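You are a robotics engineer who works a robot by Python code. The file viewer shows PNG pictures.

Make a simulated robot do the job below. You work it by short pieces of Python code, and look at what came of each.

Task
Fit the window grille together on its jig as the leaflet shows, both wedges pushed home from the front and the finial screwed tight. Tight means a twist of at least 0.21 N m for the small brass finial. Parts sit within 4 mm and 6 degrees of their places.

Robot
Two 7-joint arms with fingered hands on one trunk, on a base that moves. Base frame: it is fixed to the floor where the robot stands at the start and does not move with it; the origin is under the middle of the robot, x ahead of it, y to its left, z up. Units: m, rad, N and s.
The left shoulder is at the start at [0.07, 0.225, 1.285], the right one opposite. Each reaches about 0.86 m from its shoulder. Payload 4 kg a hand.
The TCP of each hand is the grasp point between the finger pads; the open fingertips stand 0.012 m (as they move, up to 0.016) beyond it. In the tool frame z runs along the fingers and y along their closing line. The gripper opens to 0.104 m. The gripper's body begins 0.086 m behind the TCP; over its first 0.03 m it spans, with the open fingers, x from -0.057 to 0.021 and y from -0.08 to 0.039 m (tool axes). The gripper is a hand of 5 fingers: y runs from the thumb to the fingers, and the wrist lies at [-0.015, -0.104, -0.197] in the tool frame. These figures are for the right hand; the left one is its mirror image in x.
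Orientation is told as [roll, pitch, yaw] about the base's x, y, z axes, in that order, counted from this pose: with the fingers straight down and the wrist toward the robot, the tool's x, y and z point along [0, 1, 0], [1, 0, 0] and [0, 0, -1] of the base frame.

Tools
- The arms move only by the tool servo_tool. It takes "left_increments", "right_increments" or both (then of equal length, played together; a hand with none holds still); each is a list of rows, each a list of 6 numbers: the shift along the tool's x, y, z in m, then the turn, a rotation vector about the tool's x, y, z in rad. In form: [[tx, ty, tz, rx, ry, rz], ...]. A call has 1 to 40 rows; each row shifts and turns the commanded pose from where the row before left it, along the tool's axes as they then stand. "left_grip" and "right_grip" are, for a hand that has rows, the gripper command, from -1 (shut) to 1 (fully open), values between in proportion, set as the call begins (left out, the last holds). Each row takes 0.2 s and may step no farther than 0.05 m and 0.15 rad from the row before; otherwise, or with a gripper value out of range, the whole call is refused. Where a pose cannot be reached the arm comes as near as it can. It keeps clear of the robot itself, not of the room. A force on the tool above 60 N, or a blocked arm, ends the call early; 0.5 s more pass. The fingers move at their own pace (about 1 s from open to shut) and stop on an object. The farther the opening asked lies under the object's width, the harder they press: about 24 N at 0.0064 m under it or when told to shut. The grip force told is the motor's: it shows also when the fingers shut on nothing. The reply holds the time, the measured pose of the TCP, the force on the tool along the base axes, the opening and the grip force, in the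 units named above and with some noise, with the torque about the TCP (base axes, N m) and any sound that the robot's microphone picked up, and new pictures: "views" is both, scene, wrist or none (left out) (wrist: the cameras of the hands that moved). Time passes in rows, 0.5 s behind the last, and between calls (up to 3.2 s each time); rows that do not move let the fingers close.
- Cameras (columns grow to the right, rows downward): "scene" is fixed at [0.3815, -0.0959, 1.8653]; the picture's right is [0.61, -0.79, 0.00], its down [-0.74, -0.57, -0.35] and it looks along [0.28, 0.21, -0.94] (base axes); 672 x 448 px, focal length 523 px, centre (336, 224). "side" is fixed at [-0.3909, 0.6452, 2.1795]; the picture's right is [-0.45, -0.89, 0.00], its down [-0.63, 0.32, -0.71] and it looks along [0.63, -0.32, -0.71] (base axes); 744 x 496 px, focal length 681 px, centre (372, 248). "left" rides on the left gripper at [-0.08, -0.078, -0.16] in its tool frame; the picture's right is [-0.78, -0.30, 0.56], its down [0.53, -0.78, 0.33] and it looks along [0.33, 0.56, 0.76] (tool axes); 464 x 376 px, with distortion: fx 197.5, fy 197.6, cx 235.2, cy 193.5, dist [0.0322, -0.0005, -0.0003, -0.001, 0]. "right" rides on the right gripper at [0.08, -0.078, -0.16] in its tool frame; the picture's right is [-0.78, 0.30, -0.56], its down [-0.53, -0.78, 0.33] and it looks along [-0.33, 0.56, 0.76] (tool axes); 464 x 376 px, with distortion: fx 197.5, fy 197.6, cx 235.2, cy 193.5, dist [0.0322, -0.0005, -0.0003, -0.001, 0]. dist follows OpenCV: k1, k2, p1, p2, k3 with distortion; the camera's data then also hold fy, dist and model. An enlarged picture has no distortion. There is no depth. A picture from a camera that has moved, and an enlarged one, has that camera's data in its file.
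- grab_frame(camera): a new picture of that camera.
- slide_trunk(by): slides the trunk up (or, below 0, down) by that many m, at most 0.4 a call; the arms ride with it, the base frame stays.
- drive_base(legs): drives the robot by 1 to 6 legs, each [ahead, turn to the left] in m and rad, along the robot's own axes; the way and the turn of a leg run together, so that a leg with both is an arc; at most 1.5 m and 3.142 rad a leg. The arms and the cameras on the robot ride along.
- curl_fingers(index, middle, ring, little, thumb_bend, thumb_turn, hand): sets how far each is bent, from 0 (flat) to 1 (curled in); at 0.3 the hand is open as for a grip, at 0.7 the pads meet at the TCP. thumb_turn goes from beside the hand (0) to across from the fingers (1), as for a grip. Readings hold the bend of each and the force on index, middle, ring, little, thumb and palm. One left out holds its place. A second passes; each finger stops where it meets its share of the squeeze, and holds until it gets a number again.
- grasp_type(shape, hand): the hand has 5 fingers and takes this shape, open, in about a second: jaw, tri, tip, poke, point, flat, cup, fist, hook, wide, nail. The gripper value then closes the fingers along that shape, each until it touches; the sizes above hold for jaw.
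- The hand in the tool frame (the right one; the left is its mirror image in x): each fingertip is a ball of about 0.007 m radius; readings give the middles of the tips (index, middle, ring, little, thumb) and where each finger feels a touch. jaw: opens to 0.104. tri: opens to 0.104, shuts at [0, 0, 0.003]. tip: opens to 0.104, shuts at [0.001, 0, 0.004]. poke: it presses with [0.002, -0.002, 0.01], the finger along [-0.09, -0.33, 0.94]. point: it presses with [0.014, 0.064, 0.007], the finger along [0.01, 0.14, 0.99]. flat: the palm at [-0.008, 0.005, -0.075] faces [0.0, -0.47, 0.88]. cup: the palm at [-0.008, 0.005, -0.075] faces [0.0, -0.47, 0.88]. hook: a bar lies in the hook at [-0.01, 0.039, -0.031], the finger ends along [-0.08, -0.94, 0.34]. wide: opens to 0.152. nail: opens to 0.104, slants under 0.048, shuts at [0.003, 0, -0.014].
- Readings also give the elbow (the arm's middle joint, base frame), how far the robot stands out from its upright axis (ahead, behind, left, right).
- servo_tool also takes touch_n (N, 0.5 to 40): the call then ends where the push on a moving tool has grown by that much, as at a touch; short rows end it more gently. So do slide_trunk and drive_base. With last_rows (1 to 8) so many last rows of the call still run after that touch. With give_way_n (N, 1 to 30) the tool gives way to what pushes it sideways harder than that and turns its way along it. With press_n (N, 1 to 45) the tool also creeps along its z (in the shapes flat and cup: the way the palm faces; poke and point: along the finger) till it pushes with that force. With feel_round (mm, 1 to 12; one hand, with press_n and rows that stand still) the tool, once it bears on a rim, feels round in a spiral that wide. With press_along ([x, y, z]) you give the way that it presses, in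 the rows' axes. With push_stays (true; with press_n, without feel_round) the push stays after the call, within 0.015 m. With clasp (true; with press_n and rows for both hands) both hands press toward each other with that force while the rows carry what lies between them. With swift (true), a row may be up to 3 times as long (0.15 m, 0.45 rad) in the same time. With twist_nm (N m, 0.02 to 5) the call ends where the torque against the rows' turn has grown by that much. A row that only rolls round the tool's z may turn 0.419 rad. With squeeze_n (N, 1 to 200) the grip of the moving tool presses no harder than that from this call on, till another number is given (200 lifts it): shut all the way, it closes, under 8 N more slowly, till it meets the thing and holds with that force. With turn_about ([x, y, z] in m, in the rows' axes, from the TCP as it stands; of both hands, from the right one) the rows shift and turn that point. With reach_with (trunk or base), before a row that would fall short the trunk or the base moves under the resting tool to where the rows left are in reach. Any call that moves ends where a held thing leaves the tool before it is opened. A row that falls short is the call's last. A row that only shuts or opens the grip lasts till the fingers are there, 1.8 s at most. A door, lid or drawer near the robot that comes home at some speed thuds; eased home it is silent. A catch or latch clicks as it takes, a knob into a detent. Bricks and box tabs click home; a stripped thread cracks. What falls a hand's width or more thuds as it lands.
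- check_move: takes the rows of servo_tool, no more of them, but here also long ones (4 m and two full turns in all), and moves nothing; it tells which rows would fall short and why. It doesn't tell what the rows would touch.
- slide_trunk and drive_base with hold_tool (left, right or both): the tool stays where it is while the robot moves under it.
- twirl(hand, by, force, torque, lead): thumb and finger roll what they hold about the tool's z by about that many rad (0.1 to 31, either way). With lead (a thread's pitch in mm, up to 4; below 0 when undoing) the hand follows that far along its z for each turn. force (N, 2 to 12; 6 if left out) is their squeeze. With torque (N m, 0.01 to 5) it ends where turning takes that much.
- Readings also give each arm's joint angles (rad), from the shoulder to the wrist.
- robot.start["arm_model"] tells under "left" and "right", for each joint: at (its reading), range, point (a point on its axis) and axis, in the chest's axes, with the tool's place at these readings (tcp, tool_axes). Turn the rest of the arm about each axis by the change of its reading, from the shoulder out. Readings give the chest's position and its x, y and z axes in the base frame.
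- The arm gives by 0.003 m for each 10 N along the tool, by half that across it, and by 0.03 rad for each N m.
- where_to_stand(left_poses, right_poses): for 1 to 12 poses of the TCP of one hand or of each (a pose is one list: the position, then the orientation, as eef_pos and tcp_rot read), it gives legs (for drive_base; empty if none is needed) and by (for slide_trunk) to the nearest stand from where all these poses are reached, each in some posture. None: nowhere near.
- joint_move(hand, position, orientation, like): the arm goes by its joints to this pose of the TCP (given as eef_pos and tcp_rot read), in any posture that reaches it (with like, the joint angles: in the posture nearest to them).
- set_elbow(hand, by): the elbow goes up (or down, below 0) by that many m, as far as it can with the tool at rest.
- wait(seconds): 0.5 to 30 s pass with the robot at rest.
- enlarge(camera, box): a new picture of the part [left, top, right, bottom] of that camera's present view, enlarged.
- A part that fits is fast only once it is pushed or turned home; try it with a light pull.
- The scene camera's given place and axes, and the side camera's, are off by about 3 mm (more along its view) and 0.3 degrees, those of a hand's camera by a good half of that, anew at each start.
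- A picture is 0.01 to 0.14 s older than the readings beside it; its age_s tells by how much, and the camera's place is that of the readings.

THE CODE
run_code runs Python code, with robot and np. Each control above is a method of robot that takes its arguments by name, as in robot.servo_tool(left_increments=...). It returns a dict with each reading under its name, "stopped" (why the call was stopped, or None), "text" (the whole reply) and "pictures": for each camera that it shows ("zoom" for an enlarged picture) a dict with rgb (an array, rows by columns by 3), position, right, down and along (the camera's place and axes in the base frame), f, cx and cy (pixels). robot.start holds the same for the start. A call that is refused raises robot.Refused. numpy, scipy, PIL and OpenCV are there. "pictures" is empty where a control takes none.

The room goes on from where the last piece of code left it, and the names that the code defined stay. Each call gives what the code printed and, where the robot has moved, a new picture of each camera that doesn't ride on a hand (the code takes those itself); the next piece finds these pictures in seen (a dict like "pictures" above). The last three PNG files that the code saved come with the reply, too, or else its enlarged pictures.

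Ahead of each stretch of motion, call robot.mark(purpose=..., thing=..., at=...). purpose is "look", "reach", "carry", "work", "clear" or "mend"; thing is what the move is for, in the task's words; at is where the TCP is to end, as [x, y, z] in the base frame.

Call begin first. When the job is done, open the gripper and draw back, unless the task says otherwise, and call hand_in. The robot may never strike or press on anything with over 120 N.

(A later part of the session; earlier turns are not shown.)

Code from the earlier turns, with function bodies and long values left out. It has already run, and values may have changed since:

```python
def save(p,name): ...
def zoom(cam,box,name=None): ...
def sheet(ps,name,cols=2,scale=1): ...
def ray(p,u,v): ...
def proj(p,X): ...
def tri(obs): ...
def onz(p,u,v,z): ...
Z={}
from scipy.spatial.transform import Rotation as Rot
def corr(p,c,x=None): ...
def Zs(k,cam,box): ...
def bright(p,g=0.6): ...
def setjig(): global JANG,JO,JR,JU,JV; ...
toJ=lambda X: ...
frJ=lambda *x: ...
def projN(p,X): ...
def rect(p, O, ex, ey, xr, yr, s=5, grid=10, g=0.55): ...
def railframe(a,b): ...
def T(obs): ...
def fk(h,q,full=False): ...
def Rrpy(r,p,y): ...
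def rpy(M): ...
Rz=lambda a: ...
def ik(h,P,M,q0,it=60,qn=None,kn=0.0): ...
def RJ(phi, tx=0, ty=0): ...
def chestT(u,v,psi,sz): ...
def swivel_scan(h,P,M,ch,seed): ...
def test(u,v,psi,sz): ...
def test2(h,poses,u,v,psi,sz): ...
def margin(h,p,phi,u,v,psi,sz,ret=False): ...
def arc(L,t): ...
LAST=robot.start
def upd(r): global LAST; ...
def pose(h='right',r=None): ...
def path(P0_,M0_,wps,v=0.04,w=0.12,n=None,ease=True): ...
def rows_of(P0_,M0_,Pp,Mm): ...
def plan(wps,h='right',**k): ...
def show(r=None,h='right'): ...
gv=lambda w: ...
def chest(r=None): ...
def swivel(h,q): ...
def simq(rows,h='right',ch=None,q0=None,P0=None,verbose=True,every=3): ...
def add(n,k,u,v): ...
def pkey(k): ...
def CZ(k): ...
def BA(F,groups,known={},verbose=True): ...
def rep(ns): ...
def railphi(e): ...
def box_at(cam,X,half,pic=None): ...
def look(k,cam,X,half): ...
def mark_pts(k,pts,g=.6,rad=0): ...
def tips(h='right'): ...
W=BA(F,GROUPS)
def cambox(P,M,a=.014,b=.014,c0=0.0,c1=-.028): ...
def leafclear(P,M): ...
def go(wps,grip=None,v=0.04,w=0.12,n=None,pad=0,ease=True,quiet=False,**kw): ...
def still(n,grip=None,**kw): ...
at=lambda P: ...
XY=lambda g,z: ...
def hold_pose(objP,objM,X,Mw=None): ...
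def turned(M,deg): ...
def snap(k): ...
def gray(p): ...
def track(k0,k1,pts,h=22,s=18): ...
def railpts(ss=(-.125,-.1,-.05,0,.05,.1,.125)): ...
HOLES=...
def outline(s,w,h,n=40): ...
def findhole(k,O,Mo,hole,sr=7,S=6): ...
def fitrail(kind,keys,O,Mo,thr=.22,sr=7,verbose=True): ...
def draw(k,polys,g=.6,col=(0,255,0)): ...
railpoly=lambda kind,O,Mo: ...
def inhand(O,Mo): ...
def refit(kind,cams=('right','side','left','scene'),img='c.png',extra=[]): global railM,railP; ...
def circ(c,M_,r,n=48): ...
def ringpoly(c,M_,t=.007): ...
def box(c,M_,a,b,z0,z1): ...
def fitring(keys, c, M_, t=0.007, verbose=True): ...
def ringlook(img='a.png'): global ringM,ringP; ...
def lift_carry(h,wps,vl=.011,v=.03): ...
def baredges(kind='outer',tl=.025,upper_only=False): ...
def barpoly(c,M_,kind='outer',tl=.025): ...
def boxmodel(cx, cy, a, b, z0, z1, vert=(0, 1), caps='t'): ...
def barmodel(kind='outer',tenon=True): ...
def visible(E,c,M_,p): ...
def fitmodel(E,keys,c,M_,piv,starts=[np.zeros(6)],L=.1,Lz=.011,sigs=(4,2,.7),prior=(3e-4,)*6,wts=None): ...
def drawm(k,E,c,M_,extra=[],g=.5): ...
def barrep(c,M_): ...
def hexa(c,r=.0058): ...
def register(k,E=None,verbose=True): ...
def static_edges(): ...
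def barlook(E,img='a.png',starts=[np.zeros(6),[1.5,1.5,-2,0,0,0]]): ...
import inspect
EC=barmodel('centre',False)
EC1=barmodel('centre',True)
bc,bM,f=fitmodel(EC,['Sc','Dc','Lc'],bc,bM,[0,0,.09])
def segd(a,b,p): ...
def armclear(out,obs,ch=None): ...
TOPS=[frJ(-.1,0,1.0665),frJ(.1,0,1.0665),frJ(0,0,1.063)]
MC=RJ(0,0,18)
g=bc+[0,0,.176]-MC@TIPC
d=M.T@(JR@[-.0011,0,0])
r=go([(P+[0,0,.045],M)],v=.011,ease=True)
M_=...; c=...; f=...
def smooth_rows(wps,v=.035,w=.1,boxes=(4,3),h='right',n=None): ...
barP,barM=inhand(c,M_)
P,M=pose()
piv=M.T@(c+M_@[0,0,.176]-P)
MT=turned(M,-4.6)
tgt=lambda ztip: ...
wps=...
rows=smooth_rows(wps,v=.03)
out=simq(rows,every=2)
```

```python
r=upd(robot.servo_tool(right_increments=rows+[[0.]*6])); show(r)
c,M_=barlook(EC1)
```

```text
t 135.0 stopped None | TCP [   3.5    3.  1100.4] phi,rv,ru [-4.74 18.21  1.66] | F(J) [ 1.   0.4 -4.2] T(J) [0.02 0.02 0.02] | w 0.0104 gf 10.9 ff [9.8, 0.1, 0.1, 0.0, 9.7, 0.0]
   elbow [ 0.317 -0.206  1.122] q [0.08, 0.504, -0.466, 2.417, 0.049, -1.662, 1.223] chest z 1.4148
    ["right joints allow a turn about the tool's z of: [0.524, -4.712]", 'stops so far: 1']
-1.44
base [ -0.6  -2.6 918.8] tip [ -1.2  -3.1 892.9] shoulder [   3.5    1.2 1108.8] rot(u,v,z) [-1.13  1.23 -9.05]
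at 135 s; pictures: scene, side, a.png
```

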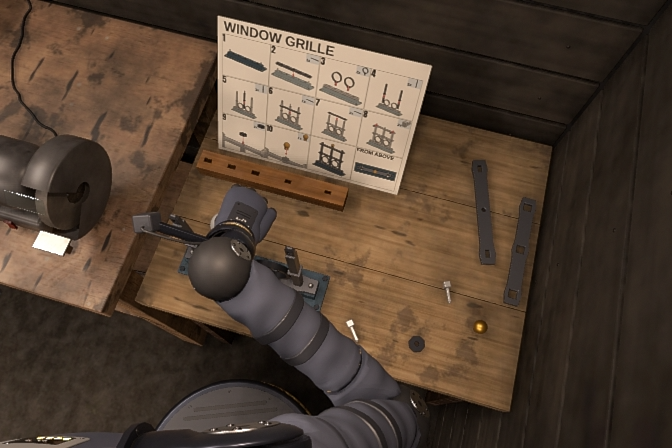

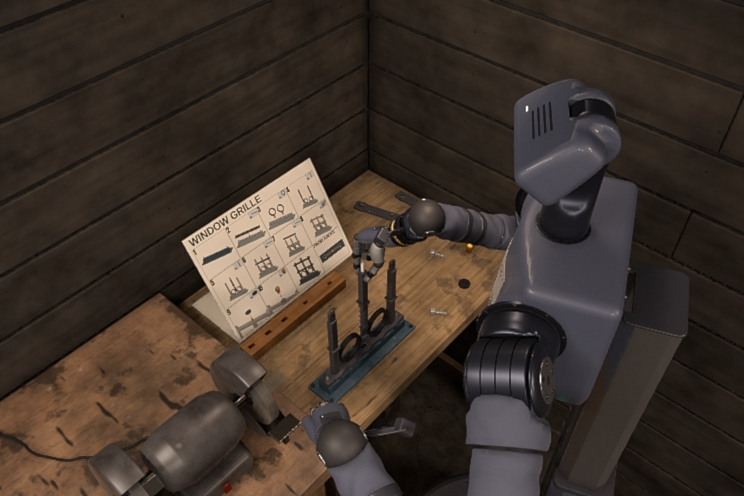

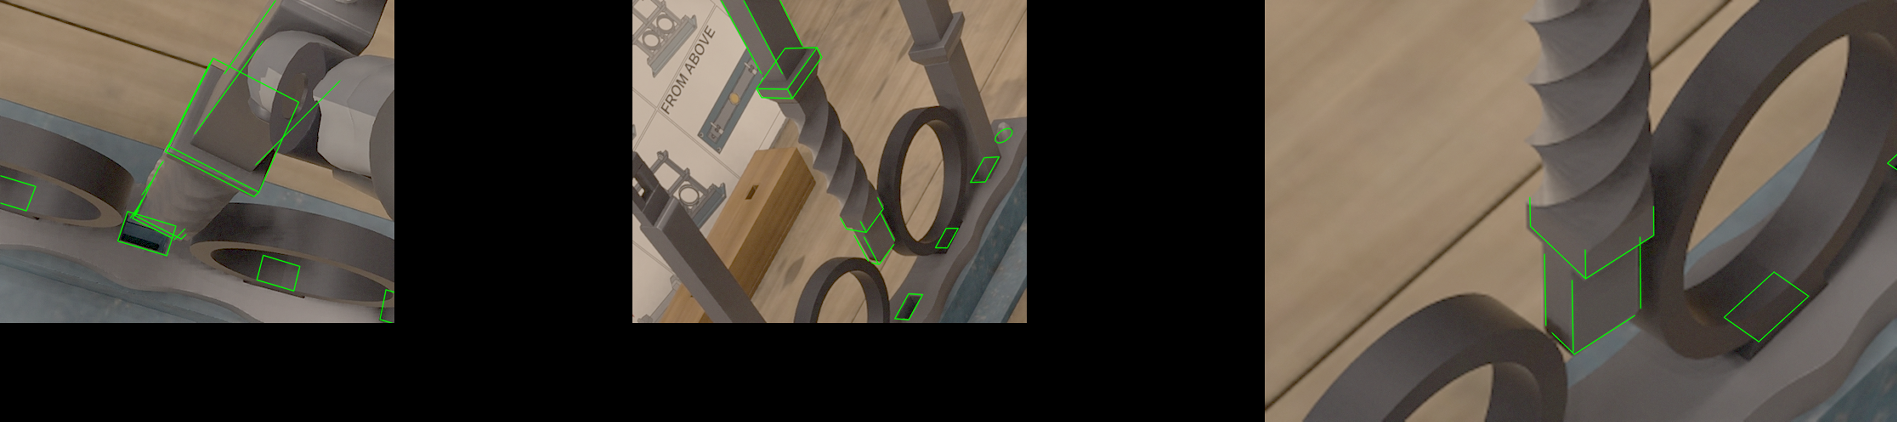

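```python
print(LAST['right_fingertips'])
barP,barM=inhand(c,M_)
c,M_=barlook(EC1,img=None)
for i in range(2):
    r=upd(robot.wait(seconds=.6)); print(r['t'],r['right_fingertips'][0],r['right_fingertips'][4])
    c,M_=barlook(EC1,img='a.png' if i else None,starts=[np.zeros(6),[0,0,0,0,-2,1.5],[0,0,0,0,-1,.7]])
```

```text
[[0.0013, 0.0092, 0.0042], [-0.0079, -0.0026, -0.0581], [-0.0253, -0.0039, -0.0668], [-0.0371, -0.0055, -0.0702], [0.0022, -0.0163, 0.0026]]
-1.44
base [  0.2  -1.8 918. ] tip [ -0.3  -2.2 892. ] shoulder [   3.2    1.7 1107.9] rot(u,v,z) [-1.05  0.91 -7.92]
135.6 [0.0013, 0.0092, 0.0042] [0.0009, -0.0167, 0.0033]
-1.78
base [  1.1  -3.5 919.8] tip [  1.   -3.9 893.8] shoulder [   2.1   -0.4 1109.8] rot(u,v,z) [-0.94  0.28 -6.61]
136.2 [0.0013, 0.0092, 0.0042] [0.0009, -0.0167, 0.0033]
-1.77
base [  1.1  -3.  919.9] tip [  0.9  -3.4 893.9] shoulder [   2.1   -0.4 1109.9] rot(u,v,z) [-0.81  0.31 -6.35]
at 136 s; pictures: scene, side, a.png
```

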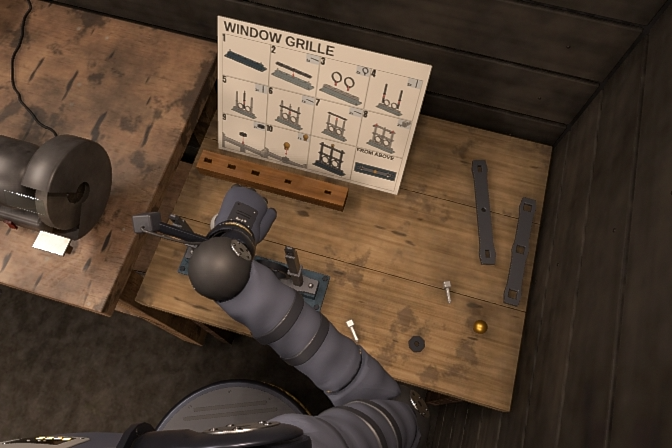

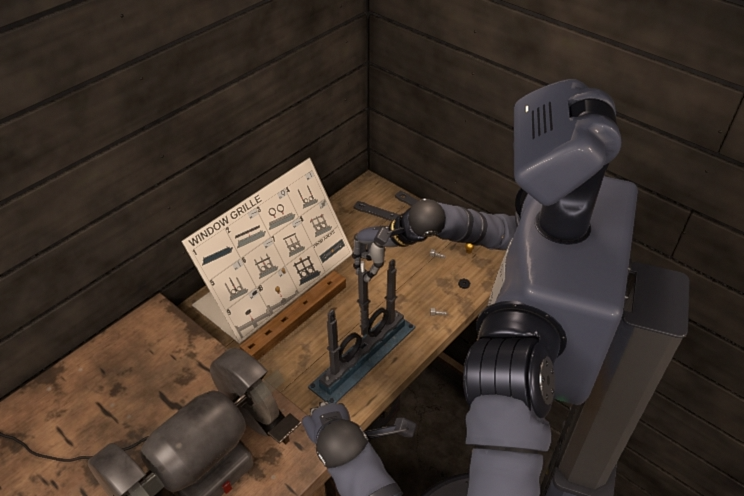

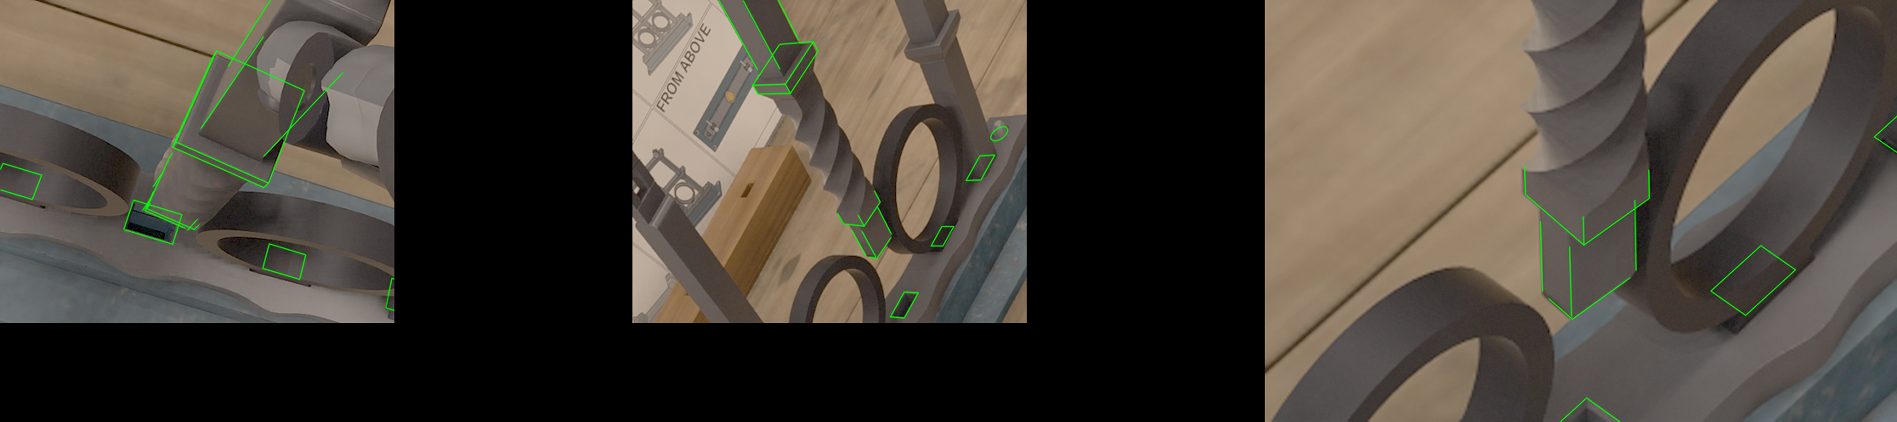

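```python
barP,barM=inhand(c,M_)
P,M=pose(); piv=M.T@(c+M_@[0,0,.176]-P)
MT=JR@Rot.from_euler('zx',[6.3,.8],degrees=True).as_matrix()@JR.T@M
print(np.degrees(Rot.from_matrix(JR.T@MT@barM).as_euler('zyx')))
tipH=barP-barM[:,2]*.026
tgt=lambda z: frJ(.0003,.0003,z)-MT@tipH
rows=smooth_rows([(tgt(.885),MT),(tgt(.853),MT)],v=.01,w=.06,boxes=(4,)); print(len(rows))
r=upd(robot.servo_tool(right_increments=rows+[[0.]*6]*2)); show(r)
c,M_=barlook(EC1)
```

```text
[-0.0468  0.2223 -0.0347]
9
t 138.5 stopped None | TCP [   2.9    4.6 1059. ] phi,rv,ru [ 1.96 18.17  0.02] | F(J) [-0.9  0.1 -5. ] T(J) [ 0.02 -0.01  0.  ] | w 0.0103 gf 10.5 ff [10.0, 0.0, 0.1, 0.0, 10.0, 0.0]
   elbow [ 0.347 -0.224  1.132] q [-0.007, 0.562, -0.464, 2.334, 0.079, -1.431, 1.166] chest z 1.4148
    ["right joints allow a turn about the tool's z of: [0.873, -1.222]", 'stops so far: 1']
-1.54
base [  0.9   0.8 878.1] tip [  0.8   0.7 852.1] shoulder [   1.8    1.  1068.1] rot(u,v,z) [-0.08  0.26  2.89]
at 139 s; pictures: scene, side, a.png
```

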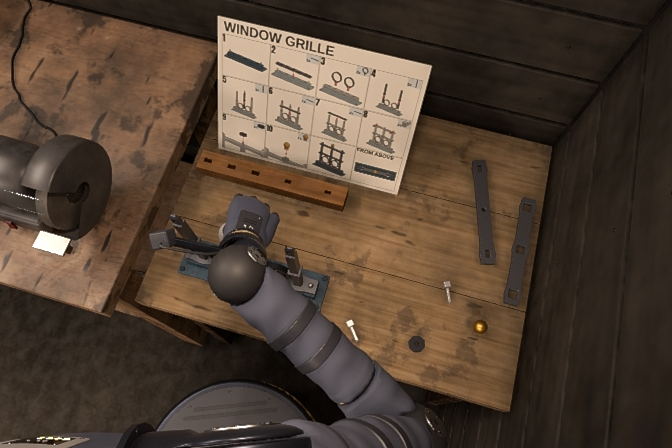

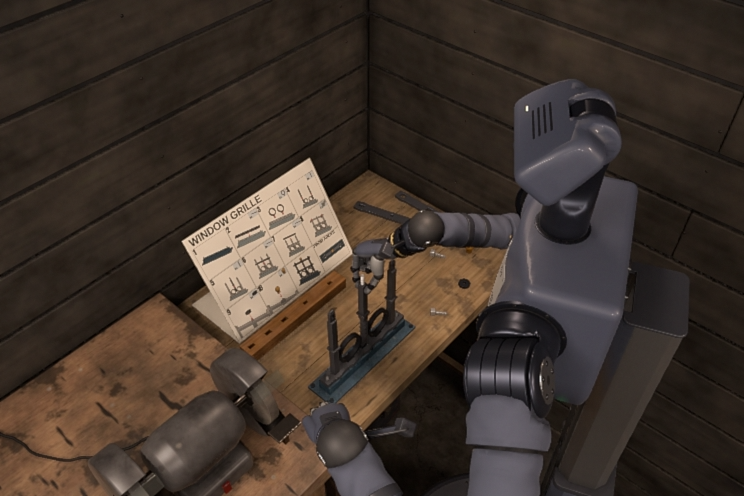

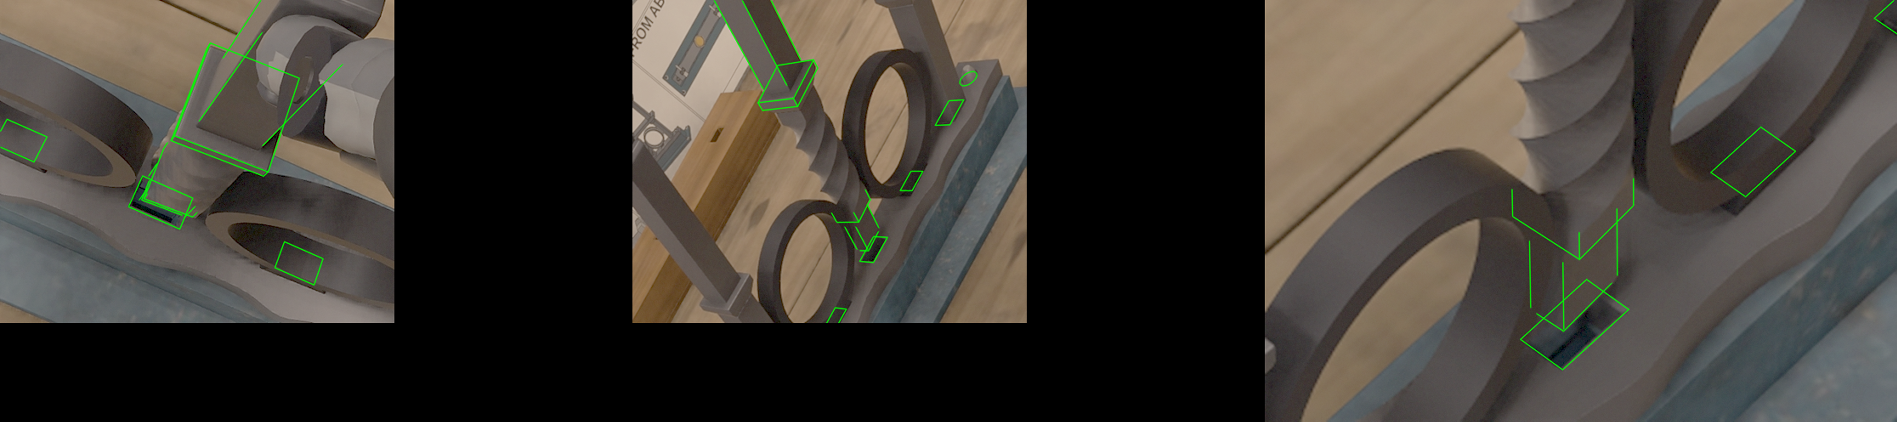

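```python
barP,barM=inhand(c,M_)
P,M=pose(); MT=turned(M,-1.5)
tipH=barP-barM[:,2]*.026
tgt=lambda z: frJ(.0004,.0003,z)-MT@tipH
r=go([(tgt(.846),MT),(tgt(.815),MT)],v=.003,w=.02,ease=False,touch_n=7)
c,M_=barlook(EC)
```

```text
t 141.5 stopped None | TCP [   1.8    3.5 1026.1] phi,rv,ru [ 0.45 18.28  0.66] | F(J) [-0.4 -1.2  1.8] T(J) [ 0.    0.03 -0.03] | w 0.0102 gf 11.0 ff [10.7, 0.0, 0.1, 0.1, 10.6, 0.0]
   elbow [ 0.345 -0.243  1.127] q [-0.065, 0.543, -0.483, 2.257, 0.002, -1.328, 1.194] chest z 1.4147
    ["right joints allow a turn about the tool's z of: [1.047, -1.222]", 'stops so far: 1']
-1.57
base [  0.1  -0.2 845.3] tip [ -0.   -0.3 819.3] shoulder [   0.6    0.6 1035.3] rot(u,v,z) [-0.23  0.17  1.69]
at 142 s; pictures: scene, side, a.png
```

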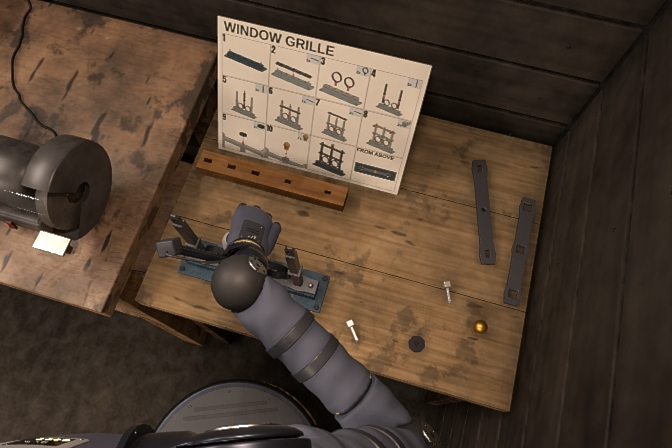

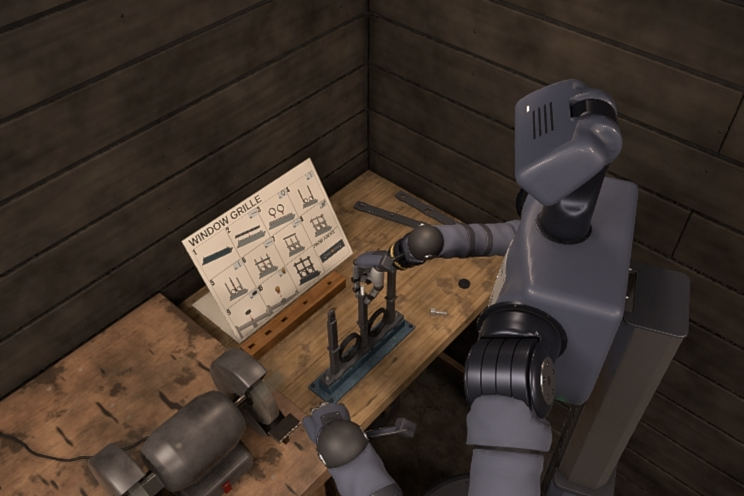

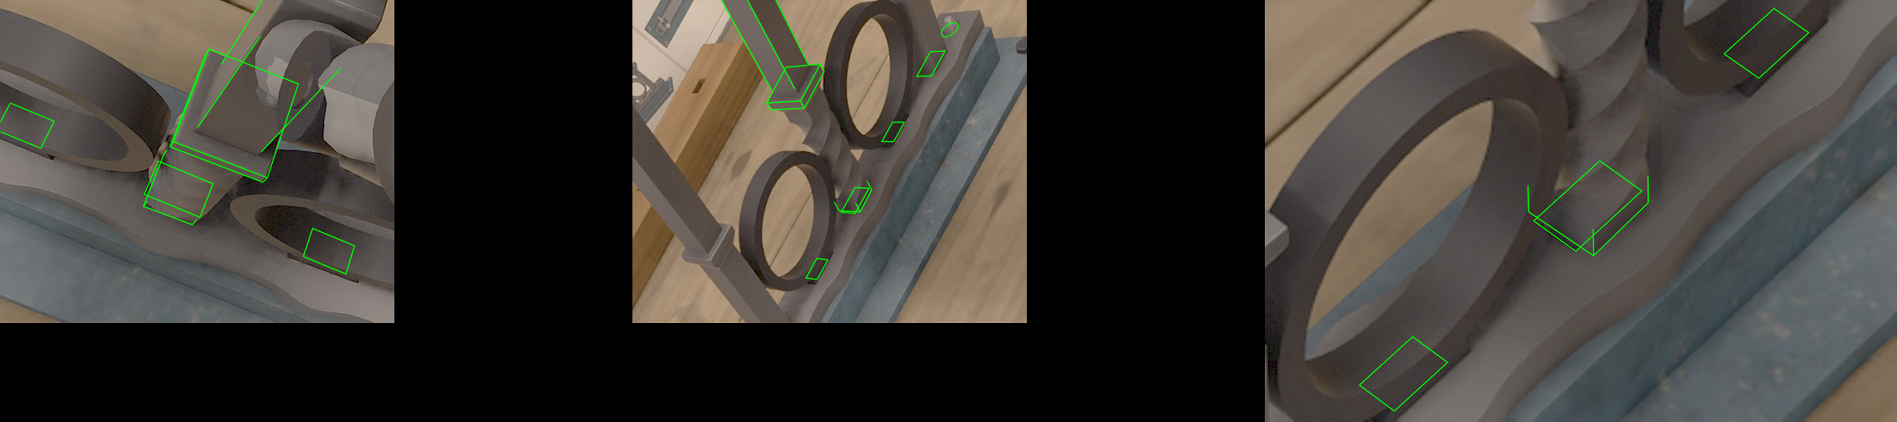

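```python
print(HOLES); print({k:(toJ(v)*1000).round(1) for k,v in W.items()})
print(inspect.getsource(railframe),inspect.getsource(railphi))
mO=frJ(.526,.207,.81); tO=frJ(.434,.275,.81)
look('Sm','scene',mO,62); look('St','scene',tO,62); look('Dm','side',mO,50)
a=rect(CZ('Sm'),frJ(0,0,.8105),JU,JV,(460,600),(70,345),s=4)
b=rect(CZ('Dm'),frJ(0,0,.8105),JU,JV,(460,600),(70,345),s=4)
b2=rect(CZ('St'),frJ(0,0,.8105),JU,JV,(370,510),(140,415),s=4)
sheet([a,b,b2],'a.png',cols=3)
Zs('Le','scene',[255,75,425,135]); sheet([Z['Le']],'b.png',cols=1,scale=2)
```

```text
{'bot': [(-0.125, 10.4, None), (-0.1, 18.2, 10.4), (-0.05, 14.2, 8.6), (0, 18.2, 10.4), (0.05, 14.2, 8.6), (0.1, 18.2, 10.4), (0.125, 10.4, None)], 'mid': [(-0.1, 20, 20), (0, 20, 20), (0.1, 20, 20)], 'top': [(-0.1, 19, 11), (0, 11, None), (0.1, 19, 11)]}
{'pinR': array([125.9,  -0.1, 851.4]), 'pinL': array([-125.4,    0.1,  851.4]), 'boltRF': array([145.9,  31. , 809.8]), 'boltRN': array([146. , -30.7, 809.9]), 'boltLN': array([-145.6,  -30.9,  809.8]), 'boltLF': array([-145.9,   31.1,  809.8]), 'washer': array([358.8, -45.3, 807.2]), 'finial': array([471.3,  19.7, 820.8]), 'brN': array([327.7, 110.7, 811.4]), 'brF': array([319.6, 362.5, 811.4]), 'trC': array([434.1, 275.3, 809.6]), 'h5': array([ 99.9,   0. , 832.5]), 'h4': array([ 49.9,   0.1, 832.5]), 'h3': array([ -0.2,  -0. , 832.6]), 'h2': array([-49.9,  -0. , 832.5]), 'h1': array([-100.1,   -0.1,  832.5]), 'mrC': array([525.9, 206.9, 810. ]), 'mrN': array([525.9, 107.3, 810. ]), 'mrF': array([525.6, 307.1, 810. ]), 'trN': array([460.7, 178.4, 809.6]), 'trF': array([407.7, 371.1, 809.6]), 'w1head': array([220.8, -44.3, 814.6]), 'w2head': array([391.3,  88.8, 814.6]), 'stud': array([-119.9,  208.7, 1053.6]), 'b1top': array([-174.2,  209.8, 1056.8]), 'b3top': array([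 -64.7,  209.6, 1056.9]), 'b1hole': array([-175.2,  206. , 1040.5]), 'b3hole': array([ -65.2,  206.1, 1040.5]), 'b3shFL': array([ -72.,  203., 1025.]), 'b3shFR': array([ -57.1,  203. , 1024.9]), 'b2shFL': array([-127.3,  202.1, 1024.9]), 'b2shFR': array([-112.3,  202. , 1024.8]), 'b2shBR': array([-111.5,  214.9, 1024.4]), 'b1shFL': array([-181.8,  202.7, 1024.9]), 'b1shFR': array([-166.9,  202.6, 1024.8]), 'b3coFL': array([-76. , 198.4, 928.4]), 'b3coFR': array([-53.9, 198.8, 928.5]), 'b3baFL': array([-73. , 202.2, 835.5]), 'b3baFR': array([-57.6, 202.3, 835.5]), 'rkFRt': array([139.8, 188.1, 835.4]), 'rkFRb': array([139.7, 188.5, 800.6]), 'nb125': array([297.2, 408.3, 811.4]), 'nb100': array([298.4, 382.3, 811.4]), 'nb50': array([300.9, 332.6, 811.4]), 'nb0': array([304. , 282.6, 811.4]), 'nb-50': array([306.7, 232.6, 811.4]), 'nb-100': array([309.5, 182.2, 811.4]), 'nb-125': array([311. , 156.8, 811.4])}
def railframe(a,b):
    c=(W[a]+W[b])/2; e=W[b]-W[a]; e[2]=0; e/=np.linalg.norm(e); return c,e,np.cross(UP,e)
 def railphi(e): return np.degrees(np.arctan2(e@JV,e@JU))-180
at 142 s; pictures: a.png, b.png
```

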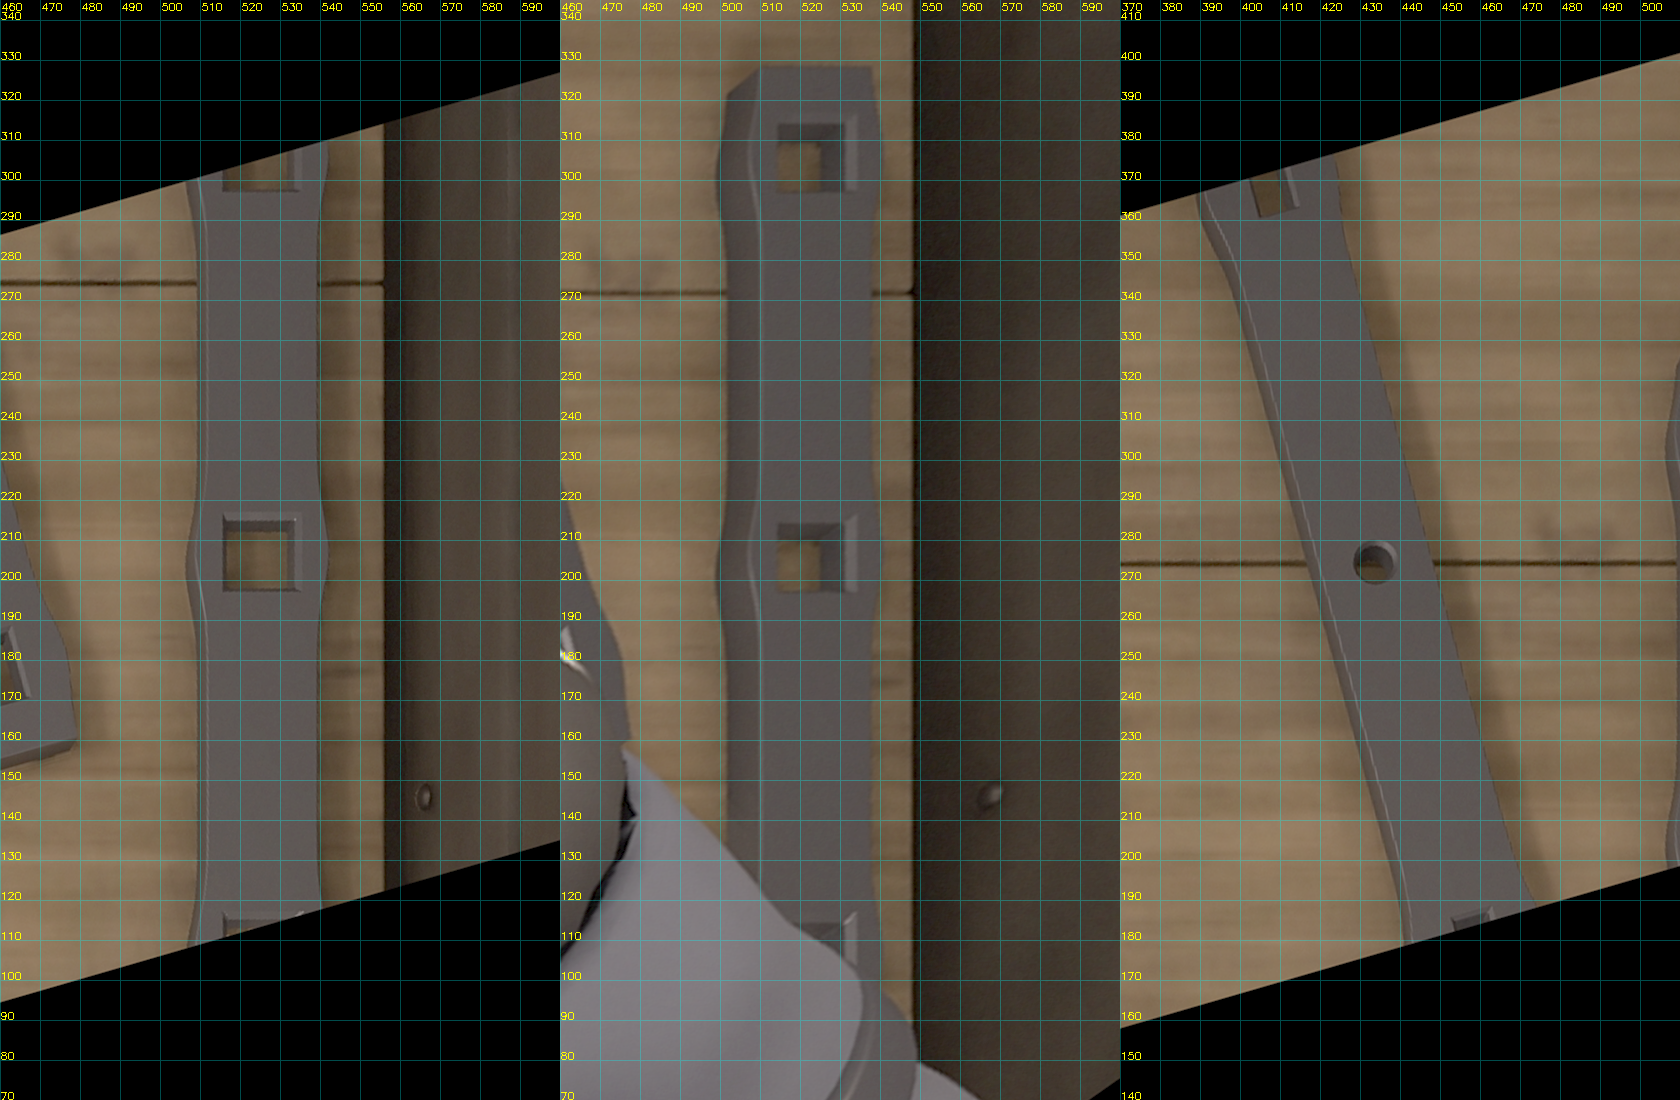

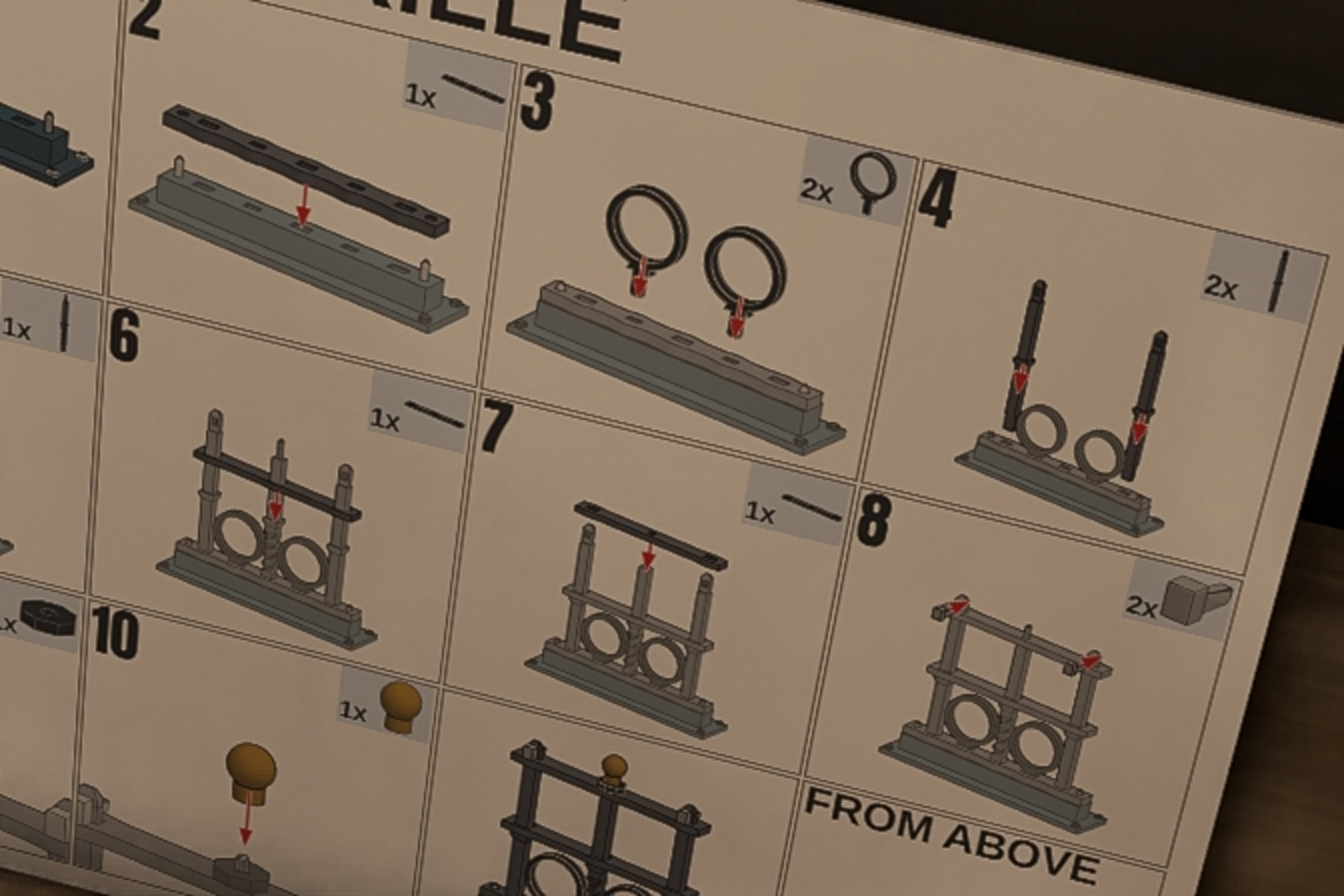

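```python
P,M=pose(); ch0=chest()
A=frJ(.36,.13,1.09); MA=RJ(-80,0,18)
wps=[(P+[0,0,.045],M),(P+JR@[.012,.012,.078],M),(frJ(.12,.07,1.11),RJ(-25,0,18)),(A,MA)]
rows=plan(wps,v=.04); print(len(rows)); out=simq(rows); print(armclear(out,TOPS))
for dz in (-.12,-.15):
    ch1=(ch0[0]+[0,0,dz],ch0[1]); A1=A+[0,0,dz]
    B=frJ(.513,.215,.815); MB=RJ(-90,0,20); G=frJ(.508,.207,.813); MG=RJ(-90,0,1.5)
    Pp,Mm=path(A1,MA,[(B+[0,0,.04],MB),(B,MB),(G+[0,0,.01],MG),(G,MG)],v=.04); rows2=rows_of(A1,MA,Pp,Mm)
    print(dz); o2=simq(rows2,ch=ch1,q0=out[-1][0],P0=(A1,MA))
print([j['range'] for j in robot.start['arm_model']['right']['joints']] if 'joints' in robot.start['arm_model']['right'] else robot.start['arm_model']['right'])
```

```text
16
   0 tcp [0.002 0.004 1.038] elb [ 0.343 -0.238  1.127] umax 0.389 sw 35 q [-0.04  0.54 -0.48  2.29  0.02 -1.37  1.19] err 0.0
   3 tcp [0.033 0.029 1.107] elb [ 0.34  -0.205  1.135] umax 0.409 sw 36 q [ 0.06  0.57 -0.35  2.4   0.15 -1.62  1.19] err 0.0
   6 tcp [0.124 0.071 1.11 ] elb [ 0.364 -0.219  1.144] umax 0.45 sw 39 q [-0.02  0.62 -0.12  2.36  0.13 -1.69  1.33] err 0.0
   9 tcp [0.211 0.1   1.107] elb [ 0.373 -0.23   1.147] umax 0.472 sw 40 q [-0.07  0.62  0.06  2.28  0.08 -1.75  1.46] err 0.0
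   12 tcp [0.3   0.122 1.099] elb [ 0.374 -0.231  1.147] umax 0.485 sw 39 q [-0.07  0.62  0.21  2.14  0.01 -1.81  1.57] err 0.0
   15 tcp [0.36 0.13 1.09] elb [ 0.374 -0.227  1.148] umax 0.489 sw 38 q [-0.06  0.61  0.29  2.01 -0.04 -1.83  1.65] err 0.0
[np.float64(0.257), np.float64(0.185), np.float64(0.203)]
-0.12
   0 tcp [0.375 0.138 0.968] elb [ 0.377 -0.225  1.031] umax 0.491 sw 38 q [-0.05  0.63  0.31  1.97 -0.03 -1.79  1.64] err 0.0
   3 tcp [0.476 0.194 0.925] elb [ 0.387 -0.198  1.048] umax 0.484 sw 40 q [ 0.03  0.7   0.37  1.54  0.01 -1.49  1.62] err 0.0
   6 tcp [0.513 0.215 0.843] elb [ 0.367 -0.174  1.045] umax 0.453 sw 38 q [ 0.14  0.67  0.3   1.16 -0.08 -1.22  1.71] err 0.0
   9 tcp [0.509 0.208 0.822] elb [ 0.353 -0.131  1.062] umax 0.421 sw 37 q [ 0.33  0.68  0.18  0.93 -0.09 -1.33  1.58] err 0.0
   11 tcp [0.508 0.207 0.813] elb [ 0.344 -0.112  1.071] umax 0.403 sw 36 q [ 0.42  0.68  0.14  0.81 -0.1  -1.34  1.54] err 0.0
-0.15
   0 tcp [0.377 0.139 0.94 ] elb [ 0.378 -0.224  1.002] umax 0.491 sw 38 q [-0.05  0.63  0.32  1.96 -0.02 -1.8   1.64] err 0.0
   3 tcp [0.486 0.2   0.903] elb [ 0.389 -0.19   1.023] umax 0.484 sw 39 q [ 0.06  0.72  0.38  1.51  0.01 -1.49  1.6 ] err 0.0
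   6 tcp [0.513 0.215 0.815] elb [ 0.368 -0.174  1.015] umax 0.453 sw 38 q [ 0.14  0.67  0.3   1.17 -0.08 -1.23  1.71] err 0.0
   9 tcp [0.508 0.207 0.823] elb [ 0.358 -0.121  1.043] umax 0.425 sw 37 q [ 0.37  0.72  0.16  0.96 -0.06 -1.46  1.51] err 0.0
   10 tcp [0.508 0.207 0.813] elb [ 0.355 -0.118  1.043] umax 0.419 sw 37 q [ 0.39  0.71  0.15  0.92 -0.07 -1.43  1.52] err 0.0
{'at': [0.84073, 0.52709, -0.51417, 2.17835, 0.61802, -2.00852, 0.77877], 'range': [[-1.15192, 2.96706], [-0.40143, 2.56563], [-2.56563, 2.56563], [0.03491, 2.51327], [-2.86234, 2.86234], [-2.00713, 2.00713], [-3.00197, 3.00197]], 'point': [[0.0698, -0.155, 0.0001], [0.0698, -0.225, 0.0001], [0.1335, -0.2748, -0.057], [0.2976, -0.3825, -0.1805], [0.3427, -0.3228, -0.1123], [0.3976, -0.1887, 0.0408], [0.4307, -0.1888, -0.0032]], 'axis': [[0.0, -1.0, 0.0], [-0.6668, 0.0, -0.7452], [0.6441, -0.5029, -0.5764], [0.0016, -0.7526, 0.6585], [0.2604, 0.6361, 0.7264], [0.5607, -0.7121, 0.4225], [0.6015, -0.0003, -0.7989]], 'slides': [False, False, False, False, False, False, False], 'tcp': [0.502, -0.1738, -0.1565], 'tool_axes': [[0.0005, 1.0, 0.0], [1.0, -0.0005, -0.0004], [-0.0004, 0.0, -1.0]]}
at 142 s; pictures: none, as the robot has not moved
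```

```python
robot.mark(purpose='clear',thing='centre bar',at=at(P+[0,0,.07]))
r=upd(robot.servo_tool(right_increments=[[0.]*6]*2,right_grip=gv(.042)))
robot.mark(purpose='reach',thing='middle rail',at=at(frJ(.513,.215,.815)))
r=go(wps,v=.04)
r=upd(robot.grasp_type(shape='tri',hand='right')); print(r['right_fingertips'])
r=upd(robot.slide_trunk(by=-.13)); show(r)
r=go([(frJ(.47,.19,.895),RJ(-90,0,10))],grip=gv(.038),v=.03); print(r['right_fingertips'])
P,M=pose()
look('D9','side',P+[0,0,.04],34); look('S9','scene',P+[0,0,.04],50); look('L9','left',P+[0,0,.04],30); snap('H2')
sheet([bright(Z[k]) for k in ['D9','S9','L9','H2']],'a.png',cols=2)
```

```text
t 147.5 stopped None | TCP [ 360.8  129.  1087.1] phi,rv,ru [-80.69   3.11  17.96] | F(J) [ 0.9 -0.   0.6] T(J) [0.02 0.   0.03] | w 0.0423 gf 0.0 ff [0.1, 0.0, 0.1, 0.0, 0.1, 0.1]
   elbow [ 0.371 -0.23   1.147] q [-0.066, 0.604, 0.304, 2.014, -0.047, -1.82, 1.648] chest z 1.4141
    ["right joints allow a turn about the tool's z of: [3.142, -1.745]", 'stops so far: 1']
[[0.0073, 0.0583, 0.0028], [-0.0091, 0.0526, 0.0043], [-0.0249, -0.0069, -0.0565], [-0.0368, -0.0085, -0.0621], [-0.0005, -0.0587, 0.0017]]
t 150.6 stopped None | TCP [359.8 128.5 957.8] phi,rv,ru [-80.57   3.13  17.9 ] | F(J) [0.5 1.3 0.8] T(J) [-0.02  0.01 -0.03] | w 0.1021 gf 0.1 ff [0.0, 0.0, 0.1, 0.0, 0.1, 0.1]
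   elbow [ 0.37  -0.231  1.017] q [-0.066, 0.606, 0.3, 2.014, -0.047, -1.82, 1.649] chest z 1.2852
    ['stops so far: 1']
t 152.4 stopped None | TCP [472.5 189.7 895.9] phi,rv,ru [-90.05  -0.3   10.14] | F(J) [-0.6  0.4 -0.2] T(J) [-0.06 -0.01  0.02] | w 0.0374 gf 0.1 ff [0.1, 0.1, 0.1, 0.0, 0.0, 0.0]
   elbow [ 0.374 -0.168  1.04 ] q [0.164, 0.7, 0.276, 1.405, -0.042, -1.625, 1.602] chest z 1.2838
    ["right joints allow a turn about the tool's z of: [1.396, -1.571]", 'stops so far: 1']
[[0.0086, 0.0264, 0.0046], [-0.0086, 0.0248, 0.0027], [-0.0249, -0.0069, -0.0565], [-0.0359, -0.0084, -0.063], [-0.0003, -0.0234, 0.0029]]
at 152 s; pictures: scene, side, a.png
```

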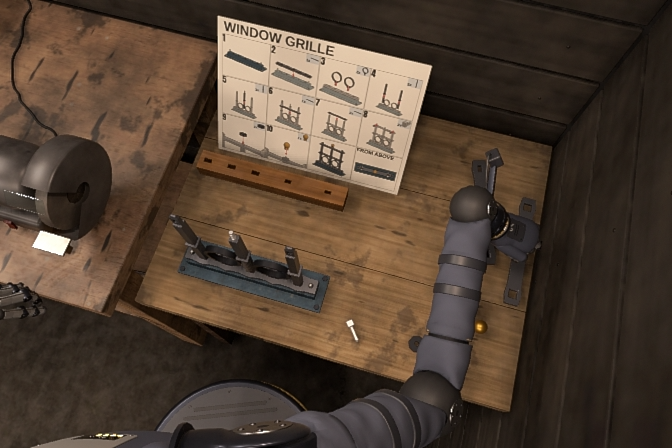

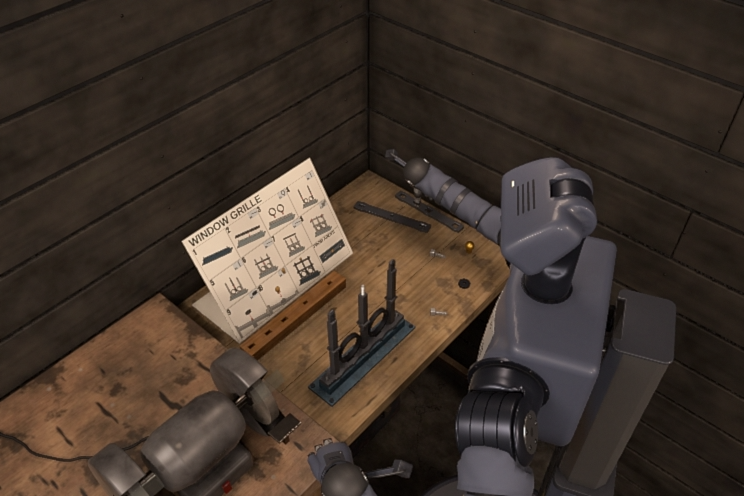

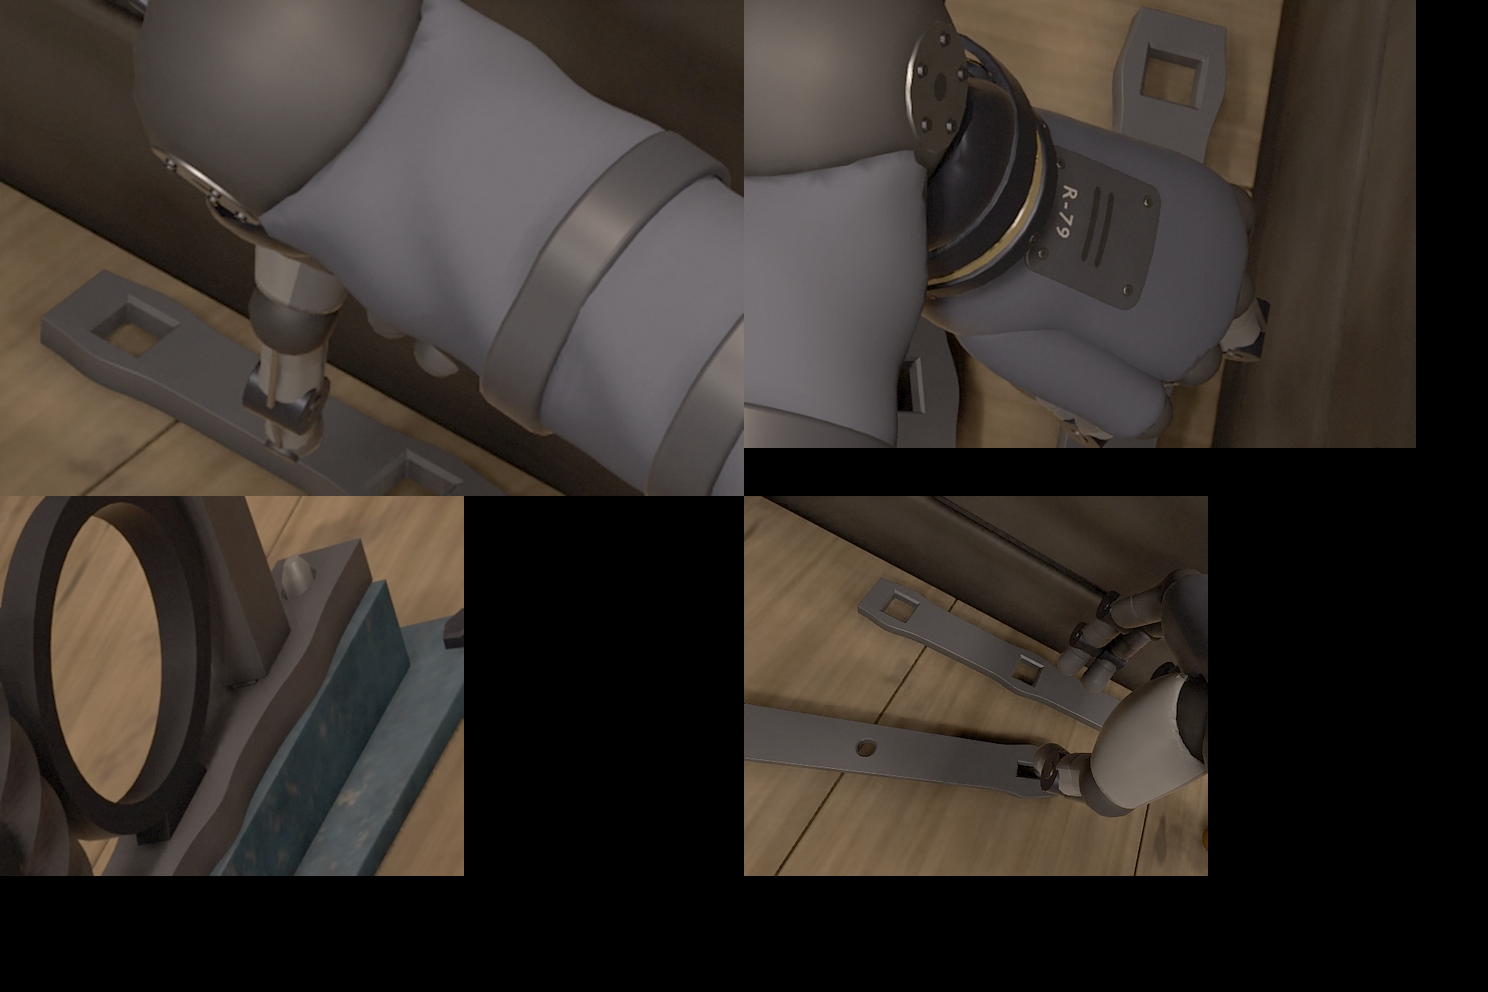

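```python
P,M=pose()
def ontool(k,u,v,axis,val):
    o,d=ray(CZ(k),u,v); o=M.T@(o-P); d=M.T@d; t=(val-o[axis])/d[axis]; return o+t*d
for z in (-.035,-.045,-.055): print('mid PIP',ontool('S9',526,320,2,z).round(4))
print('knuckle',ontool('S9',510,220,2,-.09).round(4),ontool('S9',511,290,2,-.09).round(4))
look('R9','right',P+M@[0.005,.03,-.035],62)
a=rect(CZ('R9'),P+M@[.016,0,0],M[:,1],-M[:,2],(-20,70),(-20,110),s=7)
b=rect(CZ('R9'),P+M@[-.001,0,0],M[:,1],-M[:,2],(-20,70),(-20,110),s=7)
sheet([a,b],'a.png',cols=2)
mO,mM=frJ(.5258,.207,.810),JR@Rz(np.pi/2)
look('Dm','side',mO,55); snap('H2')
mO,mM=fitrail('mid',['H2','Dm','Sm'],mO,mM,thr=.25)
look('Rm','right',mO+[0,0,0],90)
sheet([draw(k,railpoly('mid',mO,mM)) for k in ['Rm','Dm']],'b.png')
```

```text
mid PIP [-0.004   0.0584 -0.035 ]
mid PIP [-0.0064  0.0555 -0.045 ]
mid PIP [-0.0088  0.0527 -0.055 ]
knuckle [ 0.0082  0.0332 -0.09  ] [-0.0103  0.0373 -0.09  ]
[('H2', 0, 0.79, 0.3), ('H2', 0.1, 0.65, 0.4), ('Dm', -0.1, 0.42, 0.0), ('Dm', 0, 0.4, 0.1), ('Dm', 0.1, 0.34, 0.3), ('Sm', 0, 0.67, 0.8)]
centre [527.  208.6 807.8] ends [527.2 108.6 807.3] [526.9 308.6 808.3]
at 152 s; pictures: a.png, b.png
```

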